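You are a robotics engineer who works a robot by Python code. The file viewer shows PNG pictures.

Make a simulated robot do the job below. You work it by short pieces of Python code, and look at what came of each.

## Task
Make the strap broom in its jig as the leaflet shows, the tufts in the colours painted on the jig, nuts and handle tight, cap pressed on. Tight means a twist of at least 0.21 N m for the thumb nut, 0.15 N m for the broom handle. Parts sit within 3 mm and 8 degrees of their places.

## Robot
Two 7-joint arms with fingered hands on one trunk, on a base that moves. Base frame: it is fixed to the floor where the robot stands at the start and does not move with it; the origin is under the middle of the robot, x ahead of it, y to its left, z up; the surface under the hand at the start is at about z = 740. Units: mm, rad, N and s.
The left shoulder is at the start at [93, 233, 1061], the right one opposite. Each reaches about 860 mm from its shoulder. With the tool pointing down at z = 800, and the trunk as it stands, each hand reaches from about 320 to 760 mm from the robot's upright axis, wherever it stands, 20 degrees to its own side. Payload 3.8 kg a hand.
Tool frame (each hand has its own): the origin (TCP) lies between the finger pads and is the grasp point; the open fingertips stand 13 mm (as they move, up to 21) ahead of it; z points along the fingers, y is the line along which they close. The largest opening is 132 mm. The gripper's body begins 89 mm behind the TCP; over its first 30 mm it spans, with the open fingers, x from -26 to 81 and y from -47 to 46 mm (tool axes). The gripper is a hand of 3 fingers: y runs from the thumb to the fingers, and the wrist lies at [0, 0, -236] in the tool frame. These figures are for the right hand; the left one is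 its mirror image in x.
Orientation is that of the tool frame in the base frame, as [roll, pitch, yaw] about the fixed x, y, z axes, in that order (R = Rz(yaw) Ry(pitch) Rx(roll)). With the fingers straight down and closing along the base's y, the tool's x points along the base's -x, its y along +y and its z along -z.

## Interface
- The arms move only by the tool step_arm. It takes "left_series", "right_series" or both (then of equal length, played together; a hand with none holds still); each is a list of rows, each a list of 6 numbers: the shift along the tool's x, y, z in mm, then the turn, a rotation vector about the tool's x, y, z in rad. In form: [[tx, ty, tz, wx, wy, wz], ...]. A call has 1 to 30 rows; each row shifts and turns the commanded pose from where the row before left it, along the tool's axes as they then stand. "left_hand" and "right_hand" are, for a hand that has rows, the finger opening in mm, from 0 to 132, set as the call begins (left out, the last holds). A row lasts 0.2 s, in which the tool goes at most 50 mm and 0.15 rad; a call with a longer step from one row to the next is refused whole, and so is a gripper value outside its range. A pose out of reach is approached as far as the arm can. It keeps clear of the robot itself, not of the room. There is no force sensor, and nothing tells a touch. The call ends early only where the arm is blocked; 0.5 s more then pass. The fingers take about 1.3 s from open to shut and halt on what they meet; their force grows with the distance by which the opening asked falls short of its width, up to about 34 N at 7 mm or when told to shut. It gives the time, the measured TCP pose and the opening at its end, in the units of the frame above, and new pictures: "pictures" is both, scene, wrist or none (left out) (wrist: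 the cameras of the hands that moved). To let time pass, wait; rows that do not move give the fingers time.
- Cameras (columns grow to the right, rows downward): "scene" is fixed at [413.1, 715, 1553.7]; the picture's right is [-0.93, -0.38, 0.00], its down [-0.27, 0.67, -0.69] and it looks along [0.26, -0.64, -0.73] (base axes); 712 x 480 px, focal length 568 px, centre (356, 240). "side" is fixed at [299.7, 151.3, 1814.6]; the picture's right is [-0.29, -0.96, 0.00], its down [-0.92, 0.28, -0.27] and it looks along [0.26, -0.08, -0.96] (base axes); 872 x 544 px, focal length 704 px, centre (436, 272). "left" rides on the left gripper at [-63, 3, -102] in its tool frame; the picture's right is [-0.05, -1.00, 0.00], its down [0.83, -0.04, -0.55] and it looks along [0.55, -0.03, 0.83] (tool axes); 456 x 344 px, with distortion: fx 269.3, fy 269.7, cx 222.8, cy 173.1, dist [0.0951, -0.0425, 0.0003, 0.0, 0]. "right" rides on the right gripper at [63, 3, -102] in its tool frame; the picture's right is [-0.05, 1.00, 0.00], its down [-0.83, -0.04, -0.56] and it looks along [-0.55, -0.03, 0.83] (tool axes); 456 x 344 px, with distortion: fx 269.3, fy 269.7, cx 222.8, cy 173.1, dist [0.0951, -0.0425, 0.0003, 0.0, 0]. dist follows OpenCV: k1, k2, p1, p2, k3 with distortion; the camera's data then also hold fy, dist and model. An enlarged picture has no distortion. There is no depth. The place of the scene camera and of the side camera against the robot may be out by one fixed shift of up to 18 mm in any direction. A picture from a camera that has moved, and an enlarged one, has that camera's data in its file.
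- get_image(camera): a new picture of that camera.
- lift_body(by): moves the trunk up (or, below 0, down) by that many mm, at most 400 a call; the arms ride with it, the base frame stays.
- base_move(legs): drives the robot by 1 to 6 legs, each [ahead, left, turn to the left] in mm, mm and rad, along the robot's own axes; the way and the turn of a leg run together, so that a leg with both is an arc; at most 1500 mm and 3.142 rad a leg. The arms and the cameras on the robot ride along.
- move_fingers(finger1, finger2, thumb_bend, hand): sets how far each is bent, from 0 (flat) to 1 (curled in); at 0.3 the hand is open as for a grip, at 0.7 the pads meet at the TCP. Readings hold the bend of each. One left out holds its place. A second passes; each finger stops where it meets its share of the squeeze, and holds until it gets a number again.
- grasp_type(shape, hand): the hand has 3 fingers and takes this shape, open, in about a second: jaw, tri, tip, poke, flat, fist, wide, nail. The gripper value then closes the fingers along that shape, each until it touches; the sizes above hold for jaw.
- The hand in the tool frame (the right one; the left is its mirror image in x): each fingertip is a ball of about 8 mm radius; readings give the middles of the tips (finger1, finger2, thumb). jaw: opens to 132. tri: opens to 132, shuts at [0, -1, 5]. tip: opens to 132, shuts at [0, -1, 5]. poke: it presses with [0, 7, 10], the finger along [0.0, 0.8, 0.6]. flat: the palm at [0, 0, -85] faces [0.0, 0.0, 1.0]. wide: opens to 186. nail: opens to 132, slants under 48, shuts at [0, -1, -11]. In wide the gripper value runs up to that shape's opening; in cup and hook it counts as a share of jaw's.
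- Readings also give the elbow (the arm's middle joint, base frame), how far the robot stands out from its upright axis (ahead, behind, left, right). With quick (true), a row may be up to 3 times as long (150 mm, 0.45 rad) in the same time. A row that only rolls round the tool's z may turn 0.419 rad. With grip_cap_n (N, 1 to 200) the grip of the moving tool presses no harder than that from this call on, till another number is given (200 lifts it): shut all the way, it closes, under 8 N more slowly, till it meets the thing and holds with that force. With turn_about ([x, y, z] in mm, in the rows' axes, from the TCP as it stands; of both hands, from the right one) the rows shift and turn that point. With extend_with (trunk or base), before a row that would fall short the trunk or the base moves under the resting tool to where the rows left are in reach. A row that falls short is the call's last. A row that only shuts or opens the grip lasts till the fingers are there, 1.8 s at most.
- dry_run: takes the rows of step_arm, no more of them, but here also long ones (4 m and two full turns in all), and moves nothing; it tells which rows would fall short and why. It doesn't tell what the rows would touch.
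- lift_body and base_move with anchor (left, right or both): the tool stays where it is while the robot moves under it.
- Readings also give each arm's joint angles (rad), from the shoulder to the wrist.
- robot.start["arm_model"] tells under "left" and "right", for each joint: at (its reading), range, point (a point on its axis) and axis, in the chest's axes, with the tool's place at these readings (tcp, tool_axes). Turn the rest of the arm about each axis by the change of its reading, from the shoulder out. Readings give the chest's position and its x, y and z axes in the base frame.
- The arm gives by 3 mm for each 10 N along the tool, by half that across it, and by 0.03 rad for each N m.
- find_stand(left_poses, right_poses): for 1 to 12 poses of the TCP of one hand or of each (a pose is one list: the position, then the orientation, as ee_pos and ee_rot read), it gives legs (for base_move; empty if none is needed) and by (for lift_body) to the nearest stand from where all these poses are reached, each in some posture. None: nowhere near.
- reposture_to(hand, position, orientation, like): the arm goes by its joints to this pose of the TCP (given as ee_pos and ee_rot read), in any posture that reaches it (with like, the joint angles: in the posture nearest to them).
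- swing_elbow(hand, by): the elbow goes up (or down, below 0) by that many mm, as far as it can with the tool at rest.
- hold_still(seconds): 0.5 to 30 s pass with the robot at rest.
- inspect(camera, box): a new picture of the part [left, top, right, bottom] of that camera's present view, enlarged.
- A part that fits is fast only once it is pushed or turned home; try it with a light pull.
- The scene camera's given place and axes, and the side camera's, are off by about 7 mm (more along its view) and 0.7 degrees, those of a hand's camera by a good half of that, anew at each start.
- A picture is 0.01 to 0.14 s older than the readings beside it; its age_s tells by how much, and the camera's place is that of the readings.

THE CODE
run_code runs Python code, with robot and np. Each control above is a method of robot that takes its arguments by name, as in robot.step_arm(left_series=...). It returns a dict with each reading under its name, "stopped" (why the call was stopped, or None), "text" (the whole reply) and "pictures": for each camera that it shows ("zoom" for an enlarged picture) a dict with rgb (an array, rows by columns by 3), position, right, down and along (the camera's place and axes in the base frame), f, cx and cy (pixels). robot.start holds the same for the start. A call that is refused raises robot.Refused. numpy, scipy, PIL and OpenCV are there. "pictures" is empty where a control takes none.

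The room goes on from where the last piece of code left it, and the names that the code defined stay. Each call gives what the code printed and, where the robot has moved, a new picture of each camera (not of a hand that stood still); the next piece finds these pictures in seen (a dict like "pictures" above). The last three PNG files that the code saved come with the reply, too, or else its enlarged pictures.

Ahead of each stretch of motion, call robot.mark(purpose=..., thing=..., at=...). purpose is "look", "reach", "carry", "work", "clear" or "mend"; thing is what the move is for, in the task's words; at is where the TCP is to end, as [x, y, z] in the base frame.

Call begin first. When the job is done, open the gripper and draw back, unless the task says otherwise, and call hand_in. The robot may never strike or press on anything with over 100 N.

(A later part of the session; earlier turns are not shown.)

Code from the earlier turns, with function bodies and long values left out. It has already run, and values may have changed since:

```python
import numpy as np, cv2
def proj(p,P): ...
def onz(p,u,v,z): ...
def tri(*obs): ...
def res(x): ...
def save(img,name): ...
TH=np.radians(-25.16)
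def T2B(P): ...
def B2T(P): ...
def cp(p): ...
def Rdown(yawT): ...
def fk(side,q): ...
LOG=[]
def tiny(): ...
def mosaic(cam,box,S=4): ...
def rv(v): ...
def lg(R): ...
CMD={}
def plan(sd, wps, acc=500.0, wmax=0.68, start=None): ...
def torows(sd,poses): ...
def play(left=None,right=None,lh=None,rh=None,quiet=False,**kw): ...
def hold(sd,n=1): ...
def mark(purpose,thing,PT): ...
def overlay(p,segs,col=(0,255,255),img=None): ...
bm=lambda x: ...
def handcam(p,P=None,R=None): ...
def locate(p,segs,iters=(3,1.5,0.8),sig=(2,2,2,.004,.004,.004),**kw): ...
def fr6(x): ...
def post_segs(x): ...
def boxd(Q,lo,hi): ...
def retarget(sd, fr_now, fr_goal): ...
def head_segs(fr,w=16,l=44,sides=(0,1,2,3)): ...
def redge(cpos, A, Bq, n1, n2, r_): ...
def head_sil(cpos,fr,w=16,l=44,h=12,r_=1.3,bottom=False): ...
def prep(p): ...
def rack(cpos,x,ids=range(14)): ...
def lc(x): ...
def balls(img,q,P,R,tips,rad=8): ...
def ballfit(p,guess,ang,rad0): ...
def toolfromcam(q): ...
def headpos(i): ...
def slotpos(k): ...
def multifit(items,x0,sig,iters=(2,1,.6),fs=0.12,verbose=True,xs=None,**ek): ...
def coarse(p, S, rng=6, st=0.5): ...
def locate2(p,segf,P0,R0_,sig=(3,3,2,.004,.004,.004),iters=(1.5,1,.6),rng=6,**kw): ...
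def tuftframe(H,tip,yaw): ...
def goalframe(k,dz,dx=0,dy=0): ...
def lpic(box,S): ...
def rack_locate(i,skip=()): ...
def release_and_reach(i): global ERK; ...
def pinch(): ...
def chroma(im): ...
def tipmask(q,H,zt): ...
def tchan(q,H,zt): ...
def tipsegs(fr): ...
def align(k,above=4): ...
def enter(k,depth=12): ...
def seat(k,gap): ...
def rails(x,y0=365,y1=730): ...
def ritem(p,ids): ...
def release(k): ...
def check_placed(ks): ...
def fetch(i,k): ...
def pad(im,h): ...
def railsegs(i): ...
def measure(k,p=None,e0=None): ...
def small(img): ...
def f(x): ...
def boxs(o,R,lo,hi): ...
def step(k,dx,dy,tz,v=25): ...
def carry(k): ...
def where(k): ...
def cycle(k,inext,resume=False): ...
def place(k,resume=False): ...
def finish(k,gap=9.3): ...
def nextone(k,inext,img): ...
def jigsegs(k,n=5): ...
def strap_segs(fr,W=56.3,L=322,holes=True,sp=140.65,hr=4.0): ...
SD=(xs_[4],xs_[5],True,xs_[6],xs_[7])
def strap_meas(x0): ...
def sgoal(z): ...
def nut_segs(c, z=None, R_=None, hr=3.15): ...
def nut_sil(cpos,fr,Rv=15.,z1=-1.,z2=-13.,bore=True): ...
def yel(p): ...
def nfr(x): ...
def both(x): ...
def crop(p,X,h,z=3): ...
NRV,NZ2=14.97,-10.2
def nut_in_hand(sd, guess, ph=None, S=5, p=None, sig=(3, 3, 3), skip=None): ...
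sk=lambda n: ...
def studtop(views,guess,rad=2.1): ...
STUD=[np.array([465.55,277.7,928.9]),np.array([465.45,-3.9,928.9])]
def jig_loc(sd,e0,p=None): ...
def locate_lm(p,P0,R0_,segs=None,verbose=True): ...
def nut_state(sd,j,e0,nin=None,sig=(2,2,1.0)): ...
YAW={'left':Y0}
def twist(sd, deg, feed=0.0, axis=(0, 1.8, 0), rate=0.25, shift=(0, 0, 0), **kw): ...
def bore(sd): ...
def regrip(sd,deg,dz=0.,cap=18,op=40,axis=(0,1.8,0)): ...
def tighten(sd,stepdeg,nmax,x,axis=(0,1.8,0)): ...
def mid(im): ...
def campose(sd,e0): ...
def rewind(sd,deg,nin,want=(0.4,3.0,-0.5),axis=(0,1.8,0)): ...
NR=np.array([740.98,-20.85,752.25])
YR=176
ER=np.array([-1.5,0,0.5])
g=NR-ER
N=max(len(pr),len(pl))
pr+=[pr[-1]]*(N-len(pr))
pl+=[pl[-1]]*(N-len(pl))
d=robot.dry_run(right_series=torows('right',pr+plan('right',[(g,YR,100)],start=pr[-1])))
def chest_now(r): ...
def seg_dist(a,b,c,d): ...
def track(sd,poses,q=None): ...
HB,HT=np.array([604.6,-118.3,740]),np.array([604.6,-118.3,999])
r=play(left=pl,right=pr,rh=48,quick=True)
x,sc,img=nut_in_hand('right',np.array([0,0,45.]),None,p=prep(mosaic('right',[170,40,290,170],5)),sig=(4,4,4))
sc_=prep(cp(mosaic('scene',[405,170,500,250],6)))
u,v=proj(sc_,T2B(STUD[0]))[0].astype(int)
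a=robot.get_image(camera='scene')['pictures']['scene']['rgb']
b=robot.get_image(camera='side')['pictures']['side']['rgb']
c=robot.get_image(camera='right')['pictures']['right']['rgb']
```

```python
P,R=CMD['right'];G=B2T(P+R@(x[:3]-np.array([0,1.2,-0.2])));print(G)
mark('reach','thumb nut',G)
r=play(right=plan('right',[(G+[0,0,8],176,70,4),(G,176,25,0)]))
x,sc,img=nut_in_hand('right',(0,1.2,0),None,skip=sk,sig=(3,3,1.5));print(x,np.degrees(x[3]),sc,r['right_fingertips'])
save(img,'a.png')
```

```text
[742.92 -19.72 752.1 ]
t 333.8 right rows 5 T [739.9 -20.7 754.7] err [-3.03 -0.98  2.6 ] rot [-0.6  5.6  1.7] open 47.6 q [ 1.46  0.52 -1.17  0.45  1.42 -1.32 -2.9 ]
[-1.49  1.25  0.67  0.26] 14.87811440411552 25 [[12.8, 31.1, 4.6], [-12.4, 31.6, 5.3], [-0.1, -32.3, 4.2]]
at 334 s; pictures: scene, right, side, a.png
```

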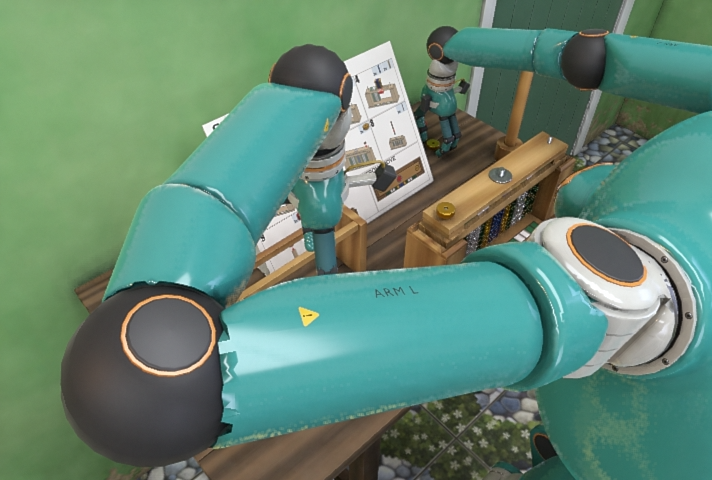

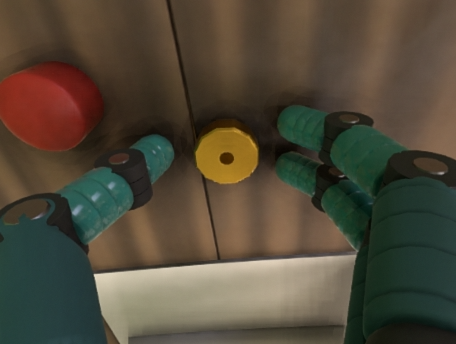

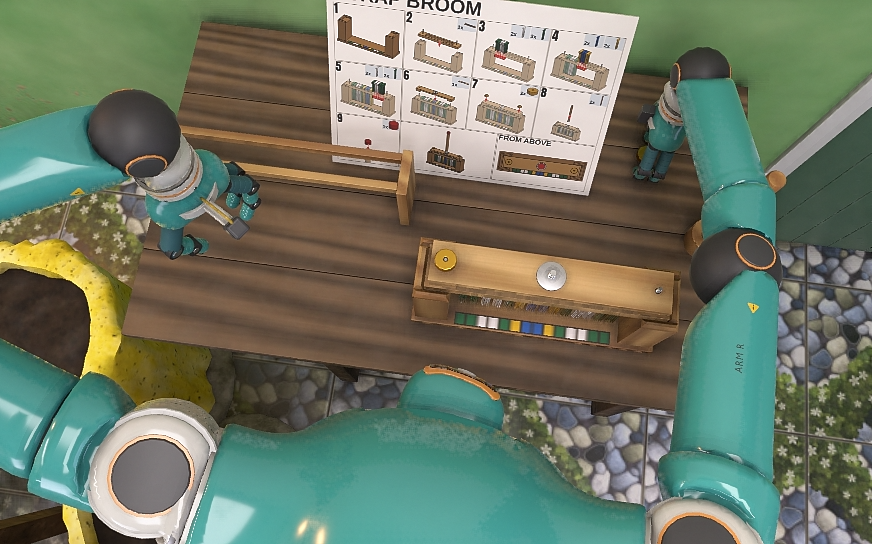

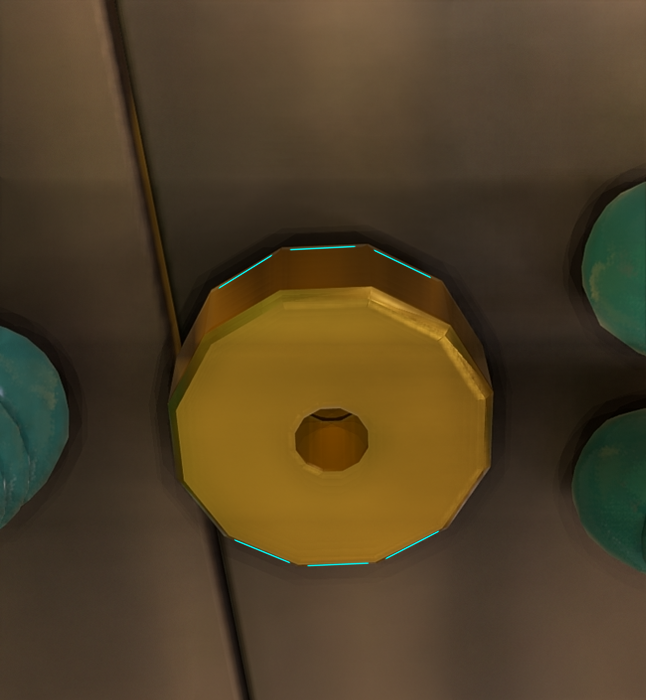

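```python
x,sc,img=nut_in_hand('right',x[:3],None,skip=None,sig=(3,3,3));print(x,sc)
P,R=CMD['right'];d=R@np.array([-1.3,0,0.8])
r=play(right=[(P+d,R)]*3,rh=0,grip_cap_n=18)
x,sc,img=nut_in_hand('right',(0,2,0),None,skip=sk,sig=(3,3,1.5));print(x,np.degrees(x[3]),sc,r['right_fingertips'])
save(img,'a.png')
```

```text
[-1.38  1.33  0.53  0.25] 47
t 334.9 right rows 3 T [739.34 -17.87 754.9 ] err [-3.67  0.56  3.6 ] rot [0.5 7.6 1.7] open 28.4 q [ 1.46  0.52 -1.17  0.46  1.42 -1.32 -2.89]
[0.82 0.73 0.53 0.27] 15.226936393889828 27 [[12.0, 19.3, 4.9], [-11.7, 22.9, 4.4], [0.2, -22.7, 4.8]]
at 335 s; pictures: scene, right, side, a.png
```

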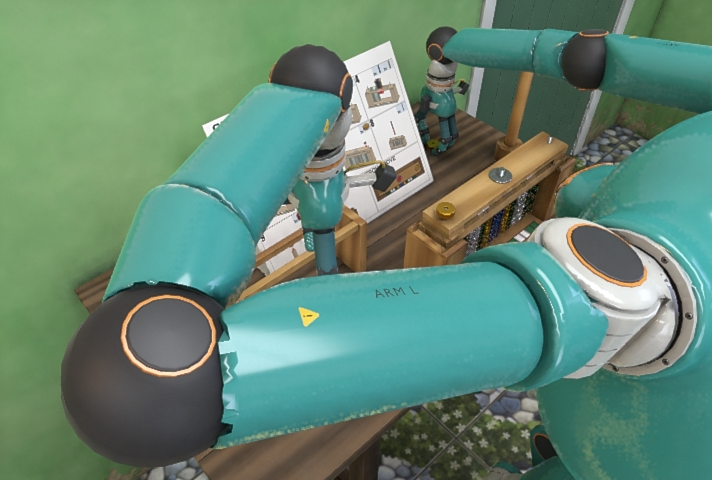

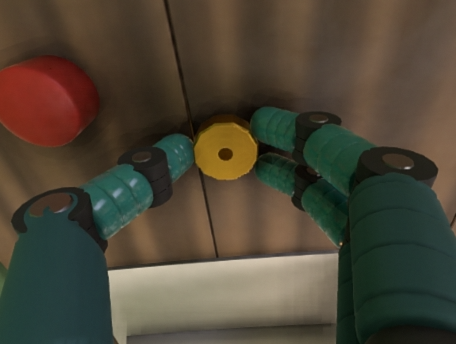

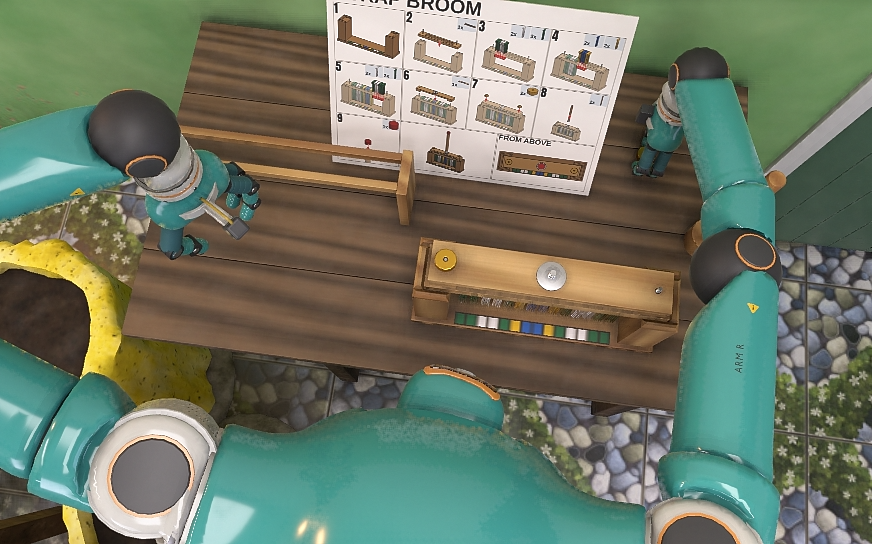

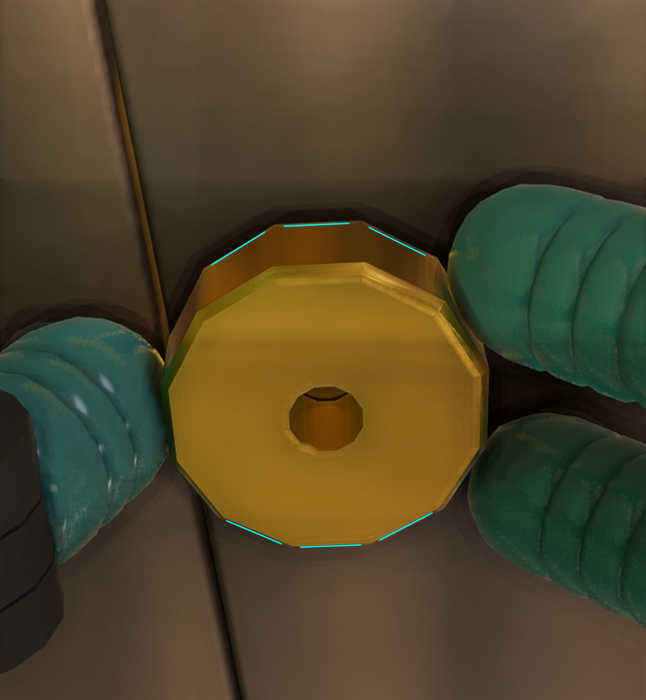

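```python
r=play(right=hold('right',1))
x,sc,img=nut_in_hand('right',(0,2,0.5),None,skip=sk,sig=(3,3,1.5));print(x,np.degrees(x[3]),sc,r['right_fingertips'])
save(img,'a.png')
print(r['text'])
```

```text
t 335.7 right rows 1 T [739.7  -17.92 754.6 ] err [-3.32  0.5   3.3 ] rot [0.4 5.6 2.7] open 23.6 q [ 1.46  0.52 -1.17  0.46  1.42 -1.32 -2.89]
[ 0.82 -0.22  0.22  0.28] 15.950625247749752 26 [[11.8, 16.9, 5.2], [-11.7, 15.4, 5.1], [-0.7, -22.3, 2.6]]
t: 335.7
left_ee_pos: [627.6, 304.2, 1030.3]
left_ee_rot: [3.138, 0.003, 0.554]
left_opening: 47.3
left_shape: jaw
left_bend: [0.56, 0.56, 0.56]
left_fingertips: [[-12.4, 31.0, 4.1], [12.5, 30.7, 5.1], [-0.7, -32.7, 3.9]]
left_joint angles: [1.957, 1.794, -1.428, 2.382, -1.196, 1.506, -2.677]
left_elbow: [571.9, 596.5, 1271.8]
right_ee_pos: [661.9, -330.7, 754.6]
right_ee_rot: [3.136, 0.0, -2.077]
right_opening: 23.6
right_shape: jaw
right_bend: [0.65, 0.65, 0.62]
right_fingertips: [[11.8, 16.9, 5.2], [-11.7, 15.4, 5.1], [-0.7, -22.3, 2.6]]
right_joint angles: [1.457, 0.515, -1.166, 0.463, 1.415, -1.323, -2.894]
right_elbow: [392.2, -229.8, 1068.2]
right joints allow a turn about the tool's z of: [5.934, 0.0]
trunk travel left (down, up): [-451.0, 31.0]
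robot x, y, heading: [209.6, 187.5, -0.488]
stands out: [707.0, 280.0, 606.0, 346.0]
chest position: [216.2, 184.9, 1157.4]
chest axes: [[0.8541, -0.4523, -0.257], [0.468, 0.8837, 0.0], [0.2272, -0.1202, 0.9664]]
at 336 s; pictures: scene, side, a.png
```

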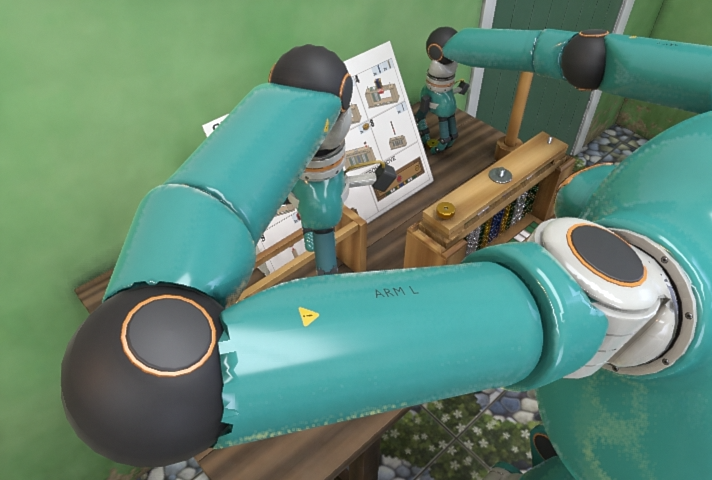

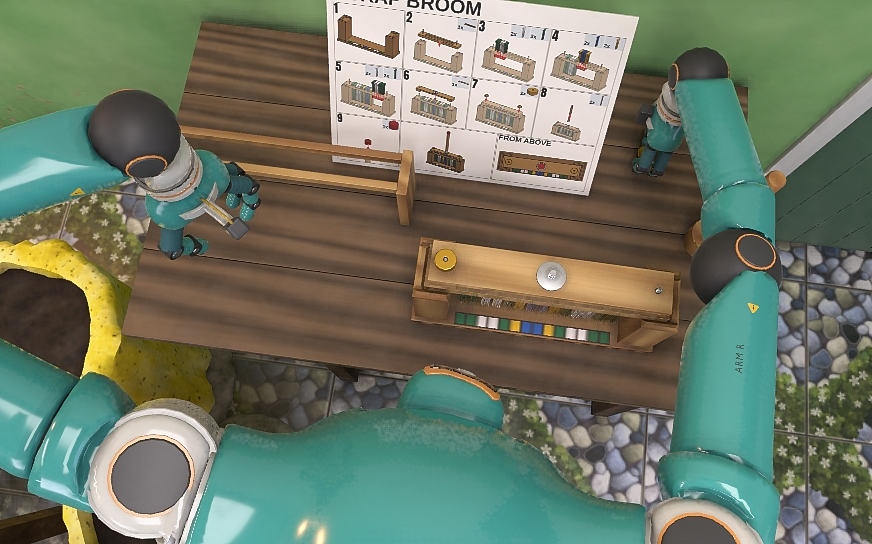

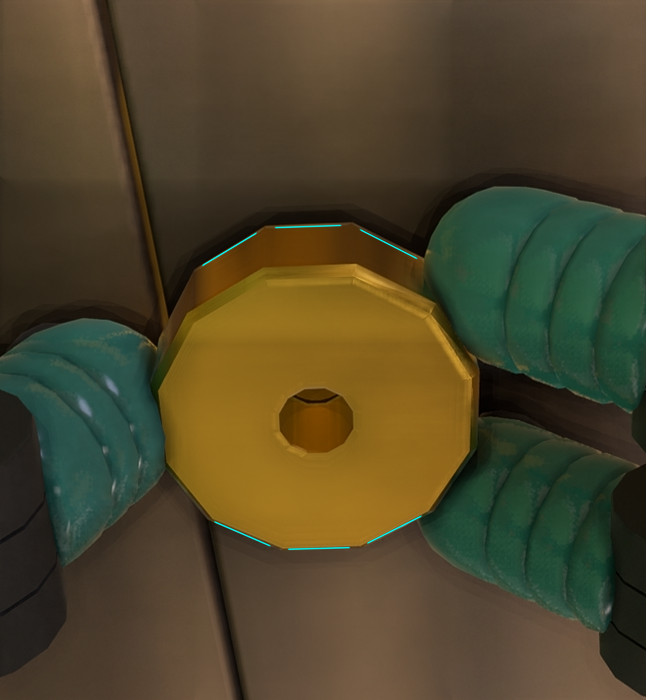

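```python
def circ(cT,r,n=36):
    a=np.linspace(0,2*np.pi,n+1);P=T2B(np.array(cT)+np.stack([r*np.cos(a),r*np.sin(a),0*a],1));return list(zip(P[:-1],P[1:]))
def look(cam,PT,half=22,S=6):
    p0=cp(dict(robot.get_image(camera=cam)['pictures'][cam],cam=cam))
    u,v=proj(p0,T2B(PT))[0]
    return prep(cp(mosaic(cam,[int(u-half),int(v-half),int(u+half),int(v+half)],S)))
def crop(p,img,PT,h=110,k=2):
    u,v=proj(p,T2B(PT))[0].astype(int);im=cv2.copyMakeBorder(img,h,h,h,h,cv2.BORDER_CONSTANT)[v:v+2*h,u:u+2*h]
    return cv2.resize(im,None,fx=k,fy=k,interpolation=cv2.INTER_CUBIC)
rows=[]
for cam in('side','scene'):
    row=[]
    for PT in(STUD[1],np.array([465.2,137.4,933])):
        p=look(cam,PT);o=overlay(p,circ(PT,4)[::3]+circ(PT*[1,1,0]+[0,0,915.45 if PT[1]<50 else 918.5],4 if PT[1]<50 else 20)[::3])
        row+= [crop(p,p['rgb'],PT,95),crop(p,o,PT,95)]
    rows.append(np.hstack(row))
save(np.vstack(rows),'a.png')
```

```text
at 336 s; pictures: a.png
```

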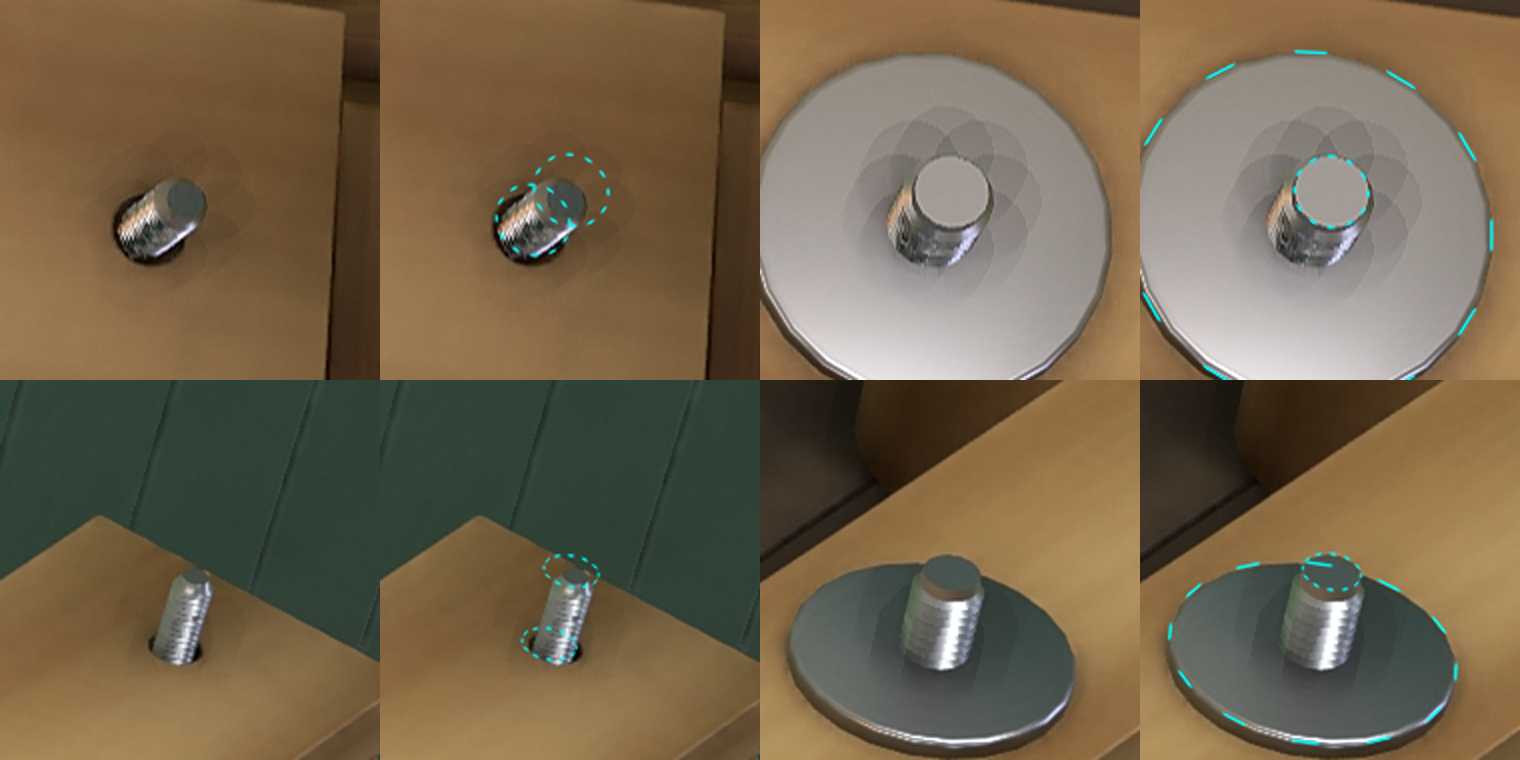

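```python
obs=[]
for cam,(a,b) in(('side',(181,199)),('scene',(194.5,197))):
    p=look(cam,STUD[1]);u,v=proj(p,T2B(STUD[1]))[0].astype(int);obs.append((p,u-95+a/2,v-95+b/2))
    print(B2T(onz(*obs[-1],928.9)))
X,res=tri(*obs);print(B2T(X),res)
tiny()
print(B2T(HB),B2T(HT))
```

```text
[464.34  -2.86 928.9 ]
[464.29  -3.03 928.9 ]
[464.25  -2.83 929.05] [0.05 0.05]
[597.53 149.97 740.  ] [597.53 149.97 999.  ]
at 336 s; pictures: a.png
```

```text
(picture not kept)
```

```python
STUD[1]=np.array([464.3,-2.9,928.9])
P0=B2T(CMD['right'][0])
for yw in(200,210,220):
    Rg=Rdown(yw);G=STUD[1]+[0,0,15+9]-B2T(Rg@np.array([.8,-.2,.2]))-np.array([-2,0,1])
    wp=[(P0+[-4,0,50],176,120,25),(np.array([640,-5,975]),180,200,60),(G+[15,0,35],yw,200,30),(G,yw,60,0)]
    ps=plan('right',wp);tr=track('right',ps)
    print(yw,len(ps),tr[-1][0],'minq7',min(t[0][6] for t in tr),'clear',min(seg_dist(t[1][3],t[1][5],HB,HT) for t in tr))
    print(robot.dry_run(right_series=torows('right',ps))['text'][:600])
```

```text
200 15 [ 1.37  1.41 -0.96  2.26  1.66 -1.58 -2.36] minq7 -2.8958202495255367 clear 93.94900495968913
every row is in reach
right fingertips at the last pose, as now bent (base frame): [[401.0, -210.0, 949.0], [404.0, -186.0, 949.0], [441.0, -201.0, 951.0]]
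210 15 [ 1.36  1.41 -0.96  2.26  1.66 -1.58 -2.53] minq7 -2.894444917521637 clear 93.9931331729147
every row is in reach
right fingertips at the last pose, as now bent (base frame): [[403.0, -213.0, 949.0], [402.0, -189.0, 949.0], [440.0, -198.0, 951.0]]
220 16 [ 1.36  1.41 -0.96  2.26  1.65 -1.58 -2.71] minq7 -2.893498159900472 clear 94.0250278775184
every row is in reach
right fingertips at the last pose, as now bent (base frame): [[405.0, -216.0, 949.0], [400.0, -192.0, 949.0], [440.0, -194.0, 951.0]]
at 336 s; pictures: scene, side
```

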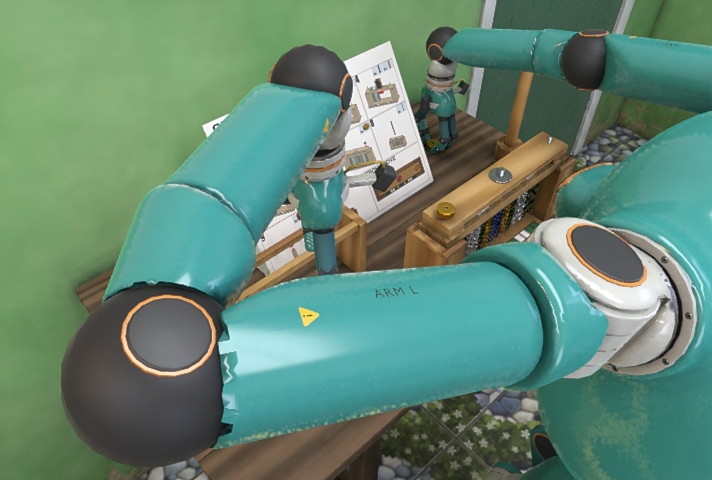

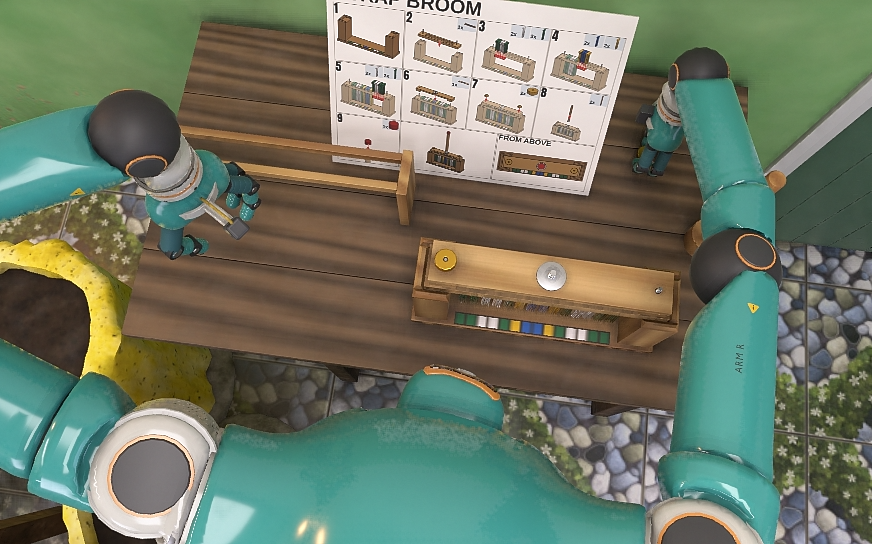

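```python
yw=225;Rg=Rdown(yw);NINR=np.array([.8,-.2,.2]);G=STUD[1]+[0,0,15+36]-B2T(Rg@NINR)-np.array([-2,0,1])
mark('carry','thumb nut',STUD[1]+[0,0,5])
wp=[(P0+[-4,0,50],176,120,25),(np.array([640,-5,985]),180,200,60),(G+[25,0,22],yw-3,200,25),(G,yw,70,0)]
r=play(right=plan('right',wp));YAW['right']=yw
x,sc,img=nut_in_hand('right',NINR,None,skip=sk,sig=(2,2,1.));print(x,np.degrees(x[3]),sc,r['right_fingertips'])
p=prep(mosaic('right',[0,0,456,344],2));save(p['rgb'],'a.png');save(img,'b.png')
```

```text
t 339.4 right rows 16 T [462.53  -2.93 981.7 ] err [-3.06 -0.46  2.6 ] rot [ 1.1  0.3 -2.5] open 22.1 q [ 1.45  1.45 -0.94  2.27  1.75 -1.62 -2.79]
[ 0.93  0.17 -0.42  0.26] 14.786483034159039 29 [[11.8, 16.9, 5.2], [-11.7, 15.4, 5.1], [-0.6, -20.2, 2.8]]
at 339 s; pictures: scene, right, side, a.png, b.png
```

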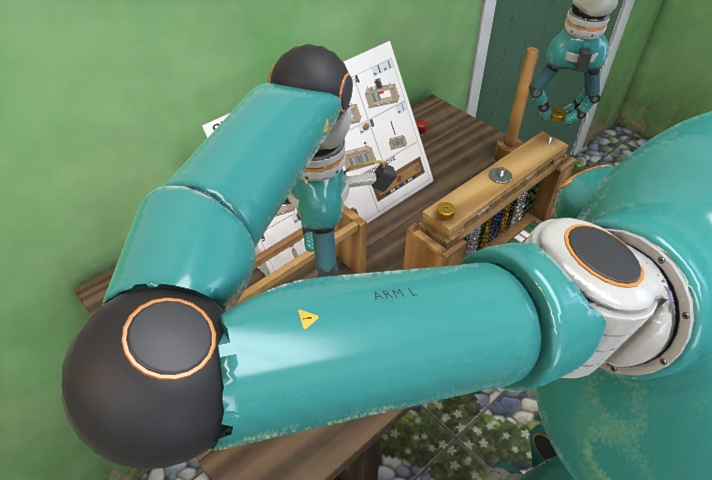

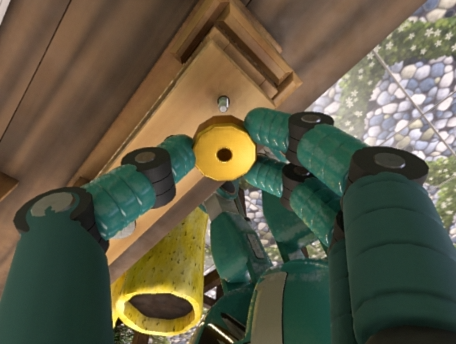

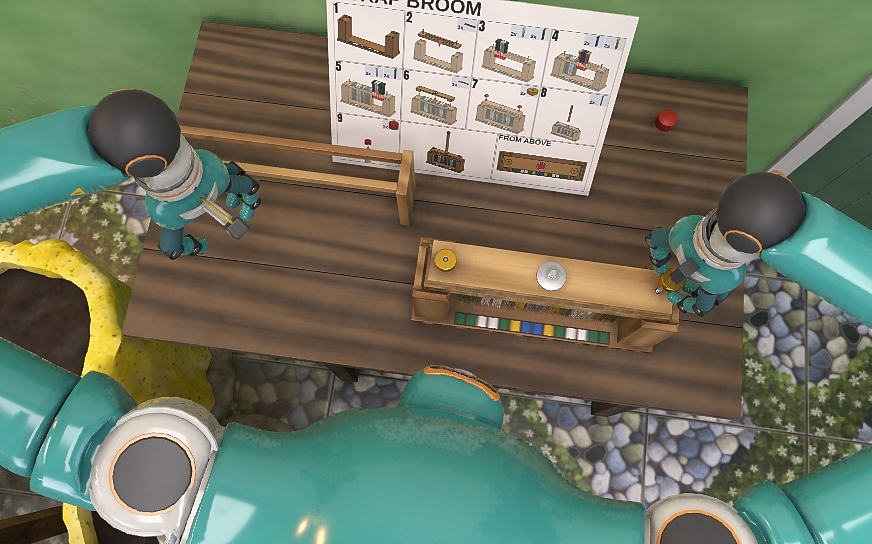

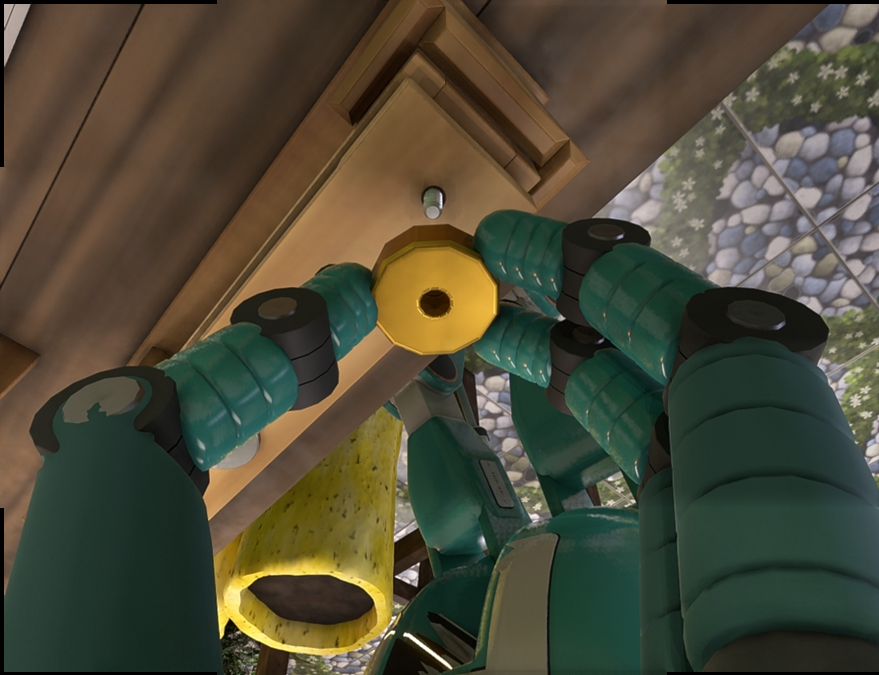

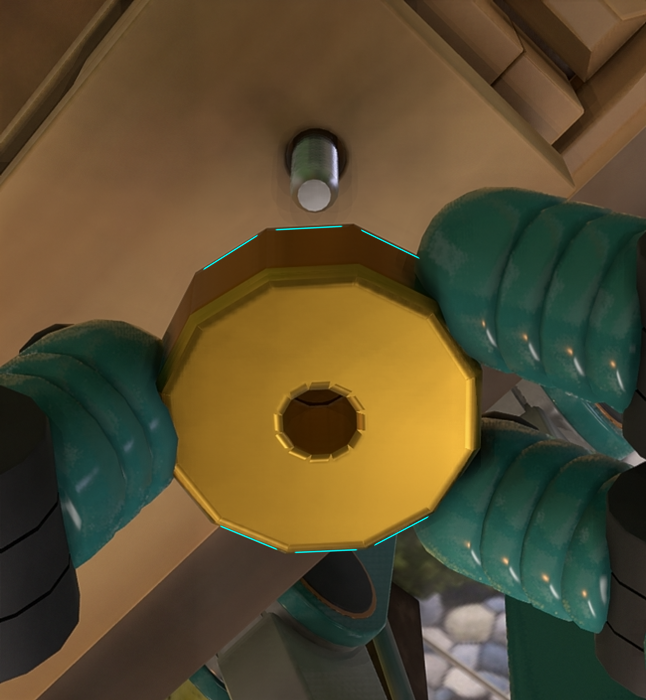

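```python
p5=prep(mosaic('right',[160,70,290,210],5));q=handcam(p5,np.zeros(3),np.eye(3))
for z in(50,51,52,53):print(z,onz(q,314,194.5,z))
# strap edges as the hand camera sees them
frS=(T2B([465.2,137.4,915.45]),rv([0,0,TH-0.0076]))
p=prep(mosaic('right',[100,0,360,300],3))
Pc,Rc=CMD['right']
def sg(x):
    qq=handcam(p,Pc+T2B(x[:3]),rv(T2B(x[3:]))@Rc);o,R=frS;ex,ey,ez=R.T;Pp=lambda a,b:o+a*ex+b*ey;W,L=SD[:2]
    return qq,[(Pp(W/2,-L/2+3),Pp(W/2,-L/2+75),ex,0),(Pp(-W/2+5,-L/2),Pp(W/2-3,-L/2),ey,0),(Pp(-W/2,-L/2+85),Pp(-W/2,-L/2+190),ex,0)]
xx=multifit([sg],[-2,0,1,0,0,0],[2,2,2,.003,.003,.003],iters=(2,1,.6),thr=4)
print(xx);qq,S_=sg(xx);save(overlay(qq,S_+circ(STUD[1],2.2)[::3]),'a.png')
ims=[]
for cam in('side','scene'):
    c=B2T(Pc+Rc@x[:3])+[-2,0,1];pp=look(cam,c,25)
    ims+=[crop(pp,pp['rgb'],c,120),crop(pp,overlay(pp,circ(c,14.5)[::3]+circ(c,3.3)[::3]+circ(c-[0,0,11],14.5)[::3]),c,120)]
save(np.vstack([np.hstack(ims[:2]),np.hstack(ims[2:])]),'b.png');print(c)
```

```text
50 [ 3.47 -0.25 50.  ]
51 [ 3.1  -0.28 51.  ]
52 [ 2.72 -0.3  52.  ]
53 [ 2.35 -0.32 53.  ]
fit [(112, 0.018)]
[-4.19  0.97 -0.28  0.    0.   -0.  ]
[464.13  -3.25 980.52]
at 339 s; pictures: a.png, b.png
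```

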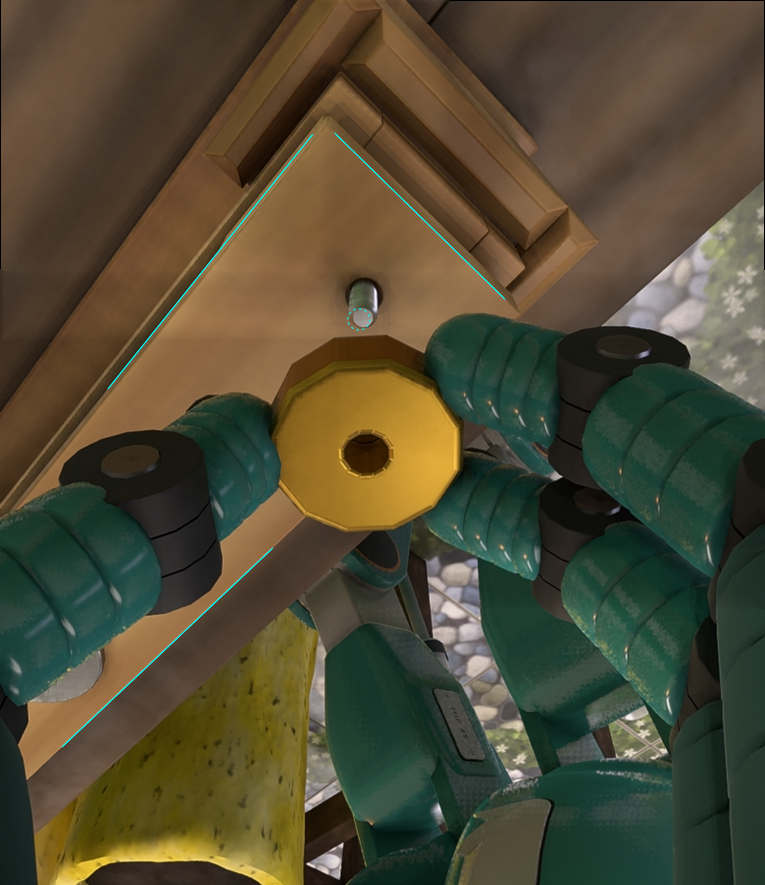

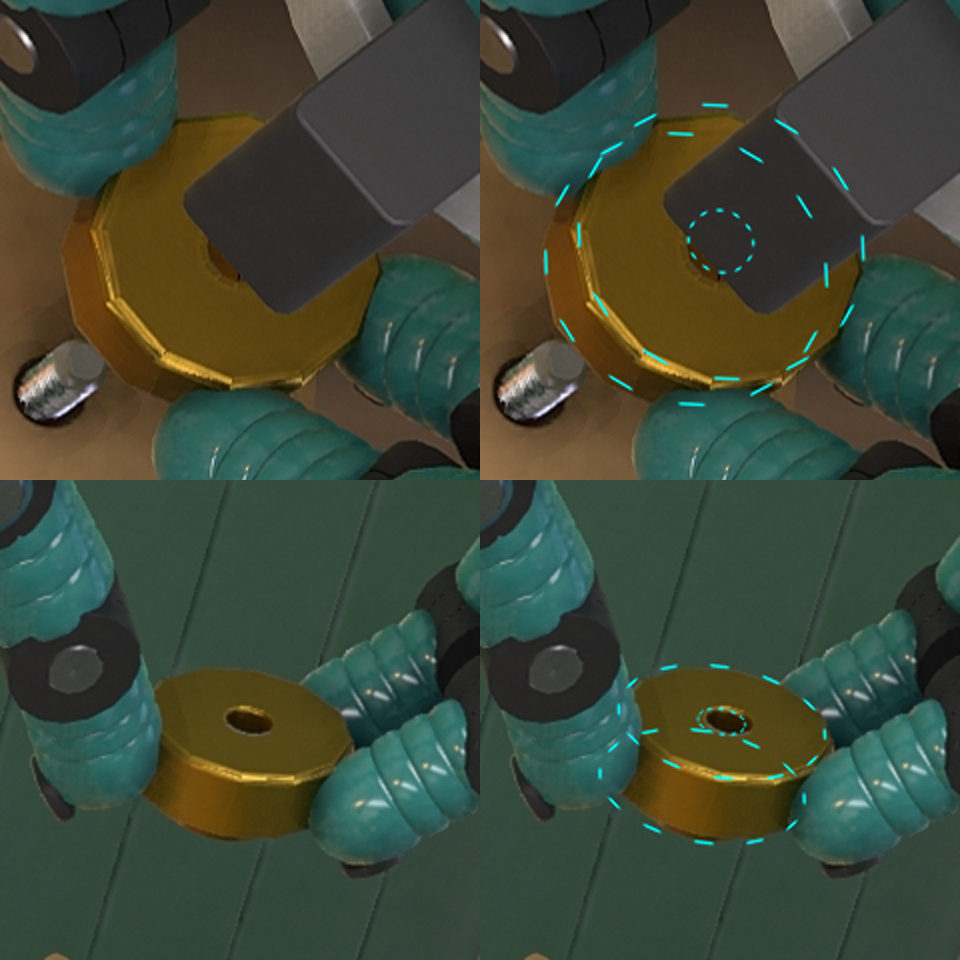

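```python
def nut_world(c0,ph,cams=('side','scene')):
    ps=[look(cam,c0,25) for cam in cams];qs=[yel(p) for p in ps]
    def it(p,q):
        def sg(x): return q,nut_sil(p['position'],(T2B(x[:3]),rv([0,0,x[3]])),NRV,-1,NZ2)
        return sg
    its=[it(p,q) for p,q in zip(ps,qs)]
    x=multifit(its,[*c0,ph],[2,2,1.5,.05],iters=(2,1.2,.6),thr=4,step=1)
    im=np.hstack([crop(p,overlay(p,i_(x)[1]+circ(STUD[1],2.2)[::3]),x[:3]-[0,0,8],130) for p,i_ in zip(ps,its)])
    return x,im
def phw(sd,x):
    v=CMD[sd][1]@np.array([np.cos(x[3]),np.sin(x[3]),0]);return np.arctan2(v[1],v[0])
xw,im=nut_world(c+[-1,0,0],phw('right',x));print(xw,STUD[1]-xw[:3]);save(im,'b.png')
G=B2T(CMD['right'][0])+np.r_[(STUD[1]-xw[:3])[:2]*.7+.3*np.array([1.7,-1.1]),STUD[1][2]+15+3.5-xw[2]];print(G)
c=xw[:3]+G-B2T(CMD['right'][0])
r=play(right=plan('right',[(G+[0,0,6],yw,50,3),(G,yw,20,0)]))
xw,im=nut_world(c,xw[3]);print(xw,STUD[1]-xw[:3]+[0,0,15]);save(im,'a.png')
```

```text
fit [(44, 0.155), (43, 0.068)]
[462.93  -2.74 981.72  -1.5 ] [  1.37  -0.16 -52.82]
[467.06  -2.92 944.78]
t 340.8 right rows 5 T [463.38  -3.09 946.2 ] err [-3.69 -0.17  1.42] rot [ 2.5  1.7 -2.5] open 22.1 q [ 1.37  1.42 -0.97  2.27  1.66 -1.57 -2.79]
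fit [(39, 0.098), (46, 0.086)]
[464.81  -3.62 946.09  -1.51] [-0.51  0.72 -2.19]
at 341 s; pictures: scene, right, side, b.png, a.png
```

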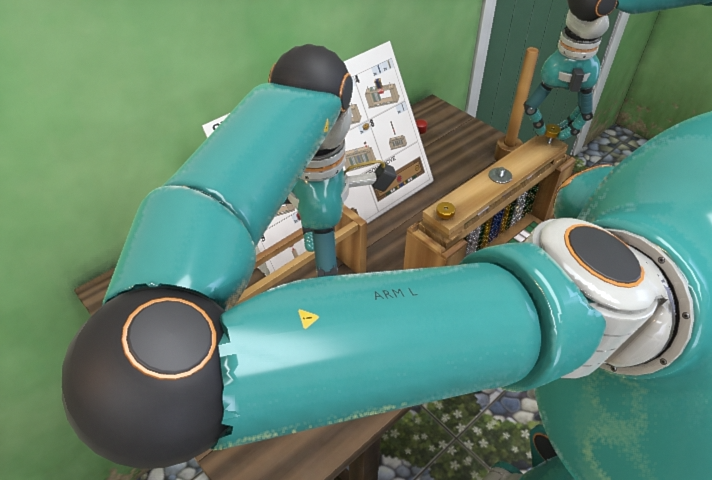

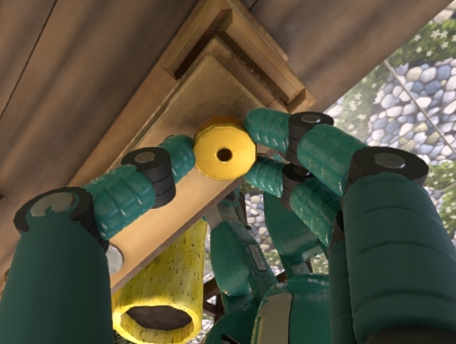

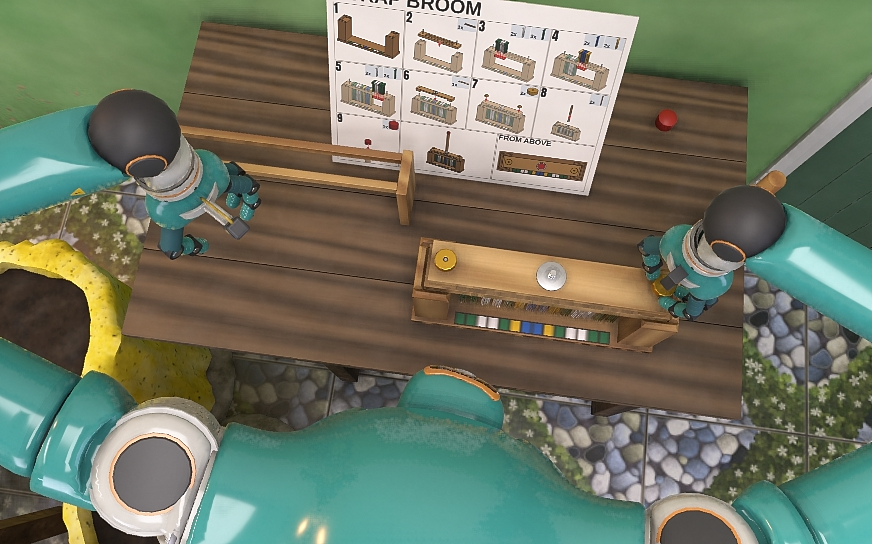

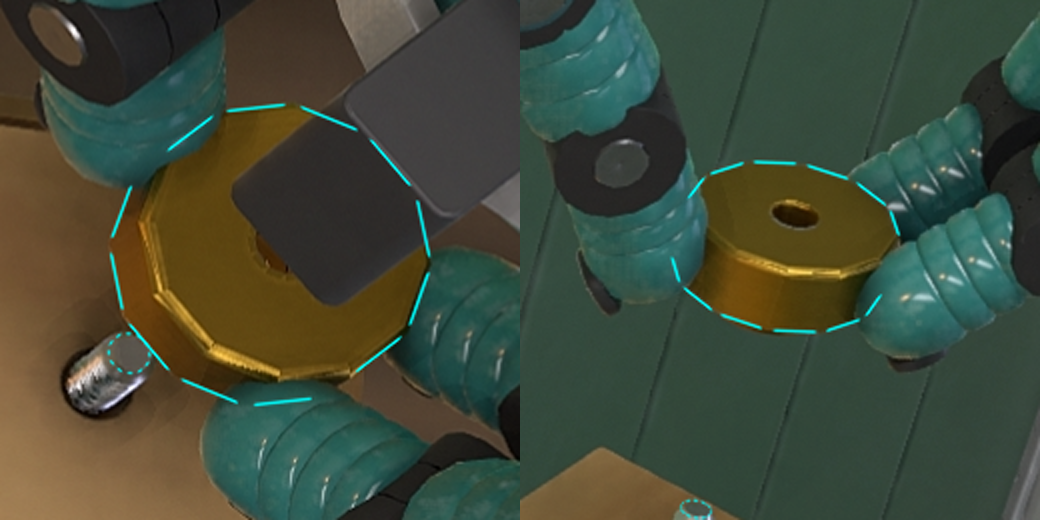

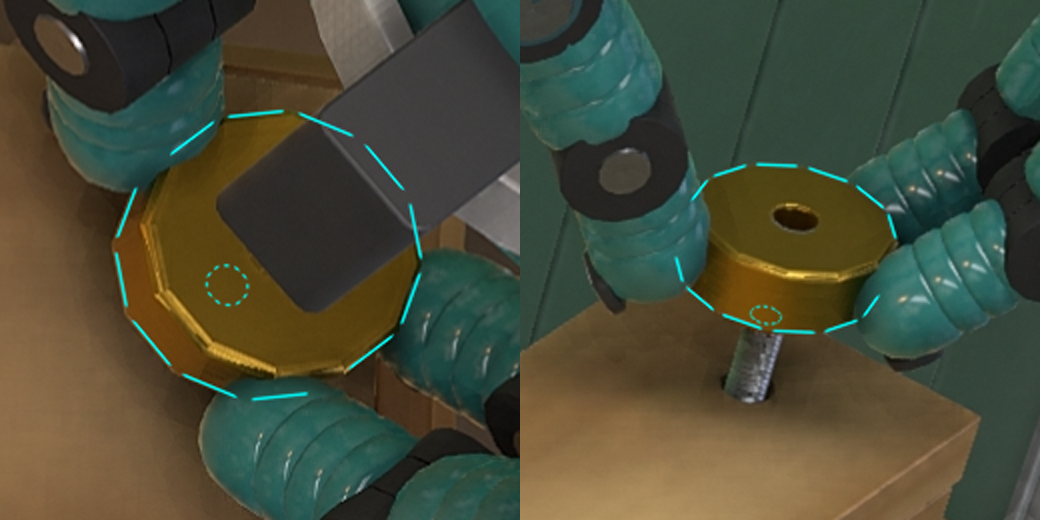

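```python
G=B2T(CMD['right'][0])+[-0.45,0.55,0]
r=play(right=plan('right',[(G-[0,0,1],yw,6,0.3),(G-[0,0,8],yw,10,0)]))
xw,im=nut_world(xw[:3]-[0,0,8],xw[3]);print(xw,xw[:3]-STUD[1]-[0,0,15]);save(im,'a.png')
x,sc,img=nut_in_hand('right',x[:3],None,skip=sk,sig=(2,2,1.));print(x,np.degrees(x[3]),sc,r['right_fingertips']);save(img,'b.png')
```

```text
t 342.0 right rows 5 T [463.54  -3.9  937.7 ] err [-3.08 -1.53  0.92] rot [ 1.1  0.3 -2.5] open 22.1 q [ 1.36  1.42 -0.98  2.27  1.63 -1.55 -2.79]
fit [(39, 0.074), (45, 0.144)]
[464.96  -3.71 938.01  -1.51] [ 0.66 -0.81 -5.89]
[0.58 0.07 0.19 0.26] 14.734742266701298 30 [[11.8, 16.9, 5.2], [-11.7, 15.4, 5.1], [-0.6, -20.2, 2.8]]
at 342 s; pictures: scene, right, side, a.png, b.png
```

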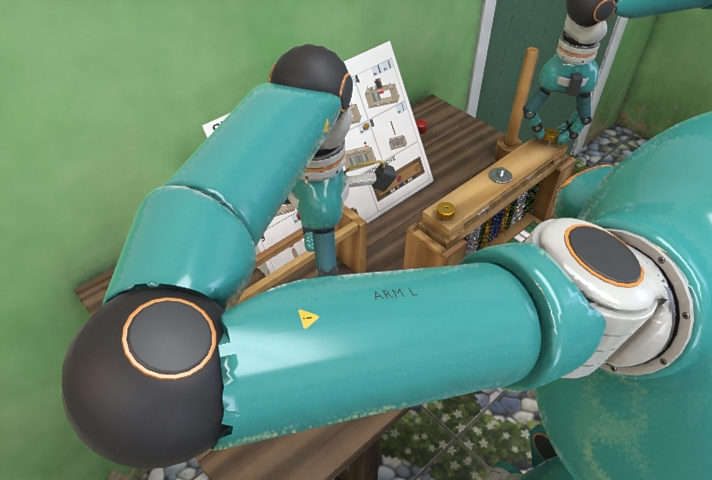

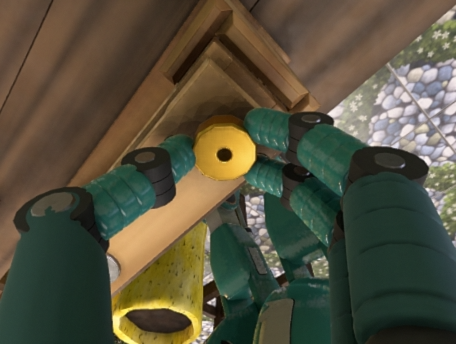

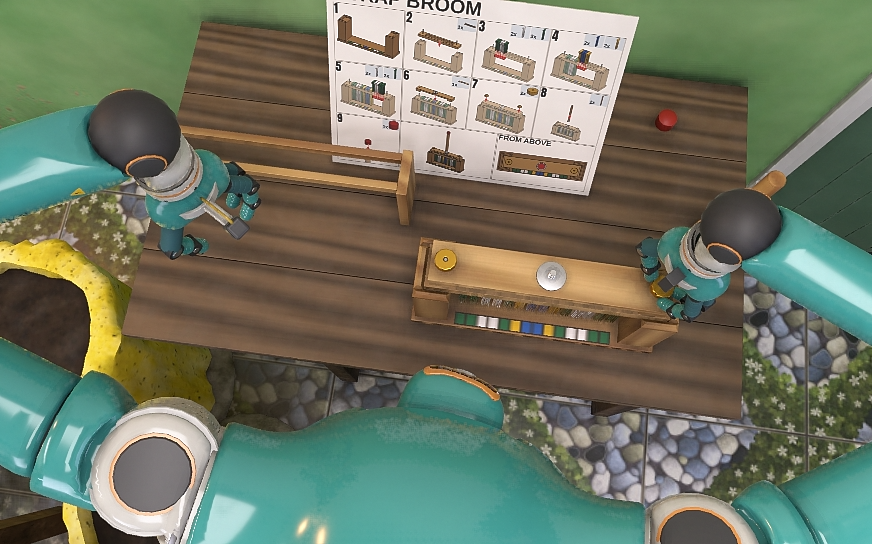

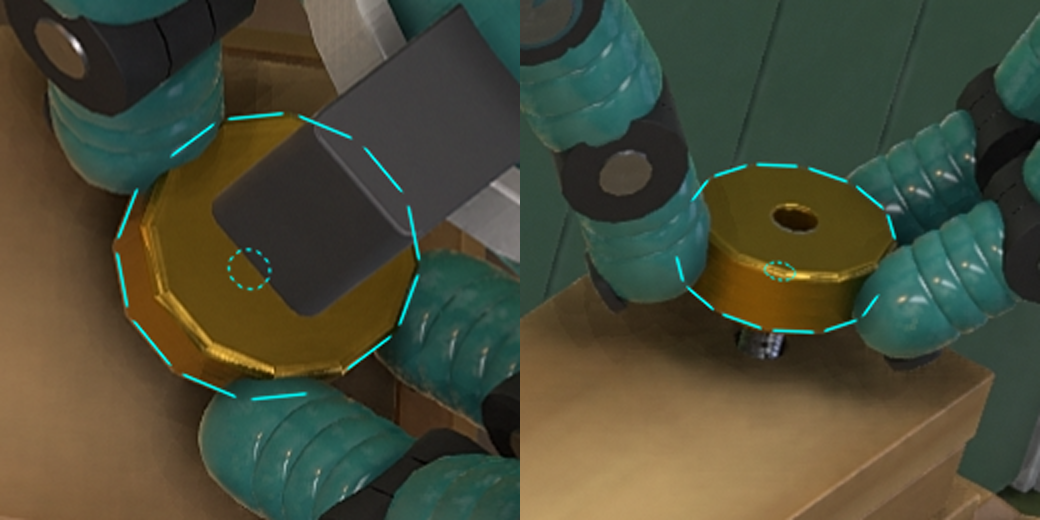

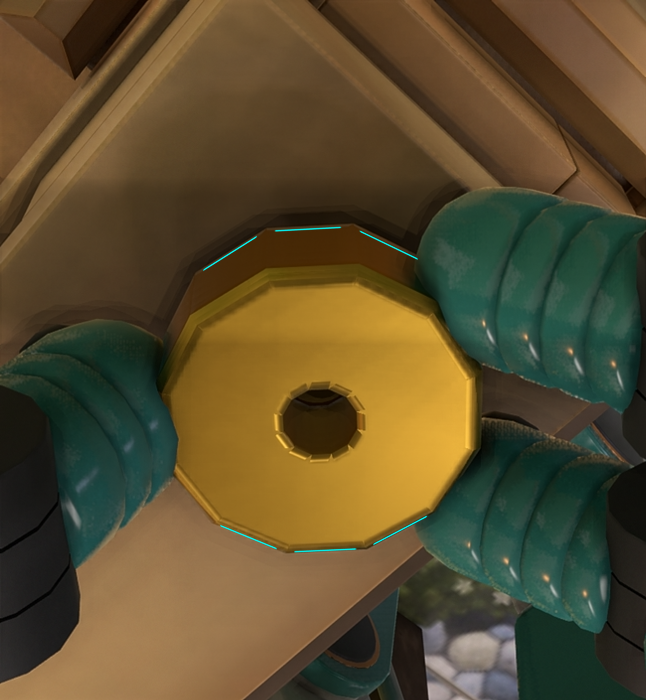

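```python
G=B2T(CMD['right'][0])+[-0.3,0.4,-5.6]
r=play(right=plan('right',[(G,yw,10,0)]))
xw,im=nut_world(xw[:3]-[0,0,5],xw[3]);print(xw,xw[:3]-STUD[1]-[0,0,15]);save(im,'a.png')
x,sc,img=nut_in_hand('right',x[:3],None,skip=sk,sig=(2,2,1.));print(x,np.degrees(x[3]),sc,r['right_fingertips']);save(img,'b.png')
print([l for l in r['text'].split('\n') if 'allow' in l])
```

```text
t 342.8 right rows 3 T [464.8   -1.65 932.9 ] err [-1.52  0.32  1.72] rot [ 0.3  1.1 -2.5] open 22.0 q [ 1.35  1.41 -0.99  2.27  1.62 -1.55 -2.79]
fit [(33, 0.102), (51, 0.061)]
[464.28  -3.4  935.28  -1.5 ] [-0.02 -0.5  -8.62]
[0.4  0.32 0.14 0.27] 15.680442961246138 30 [[11.8, 16.9, 5.2], [-11.7, 15.4, 5.1], [0.4, -20.2, 3.1]]
["right joints allow a turn about the tool's z of: [5.76, -0.175]"]
at 343 s; pictures: scene, right, side, a.png, b.png
```

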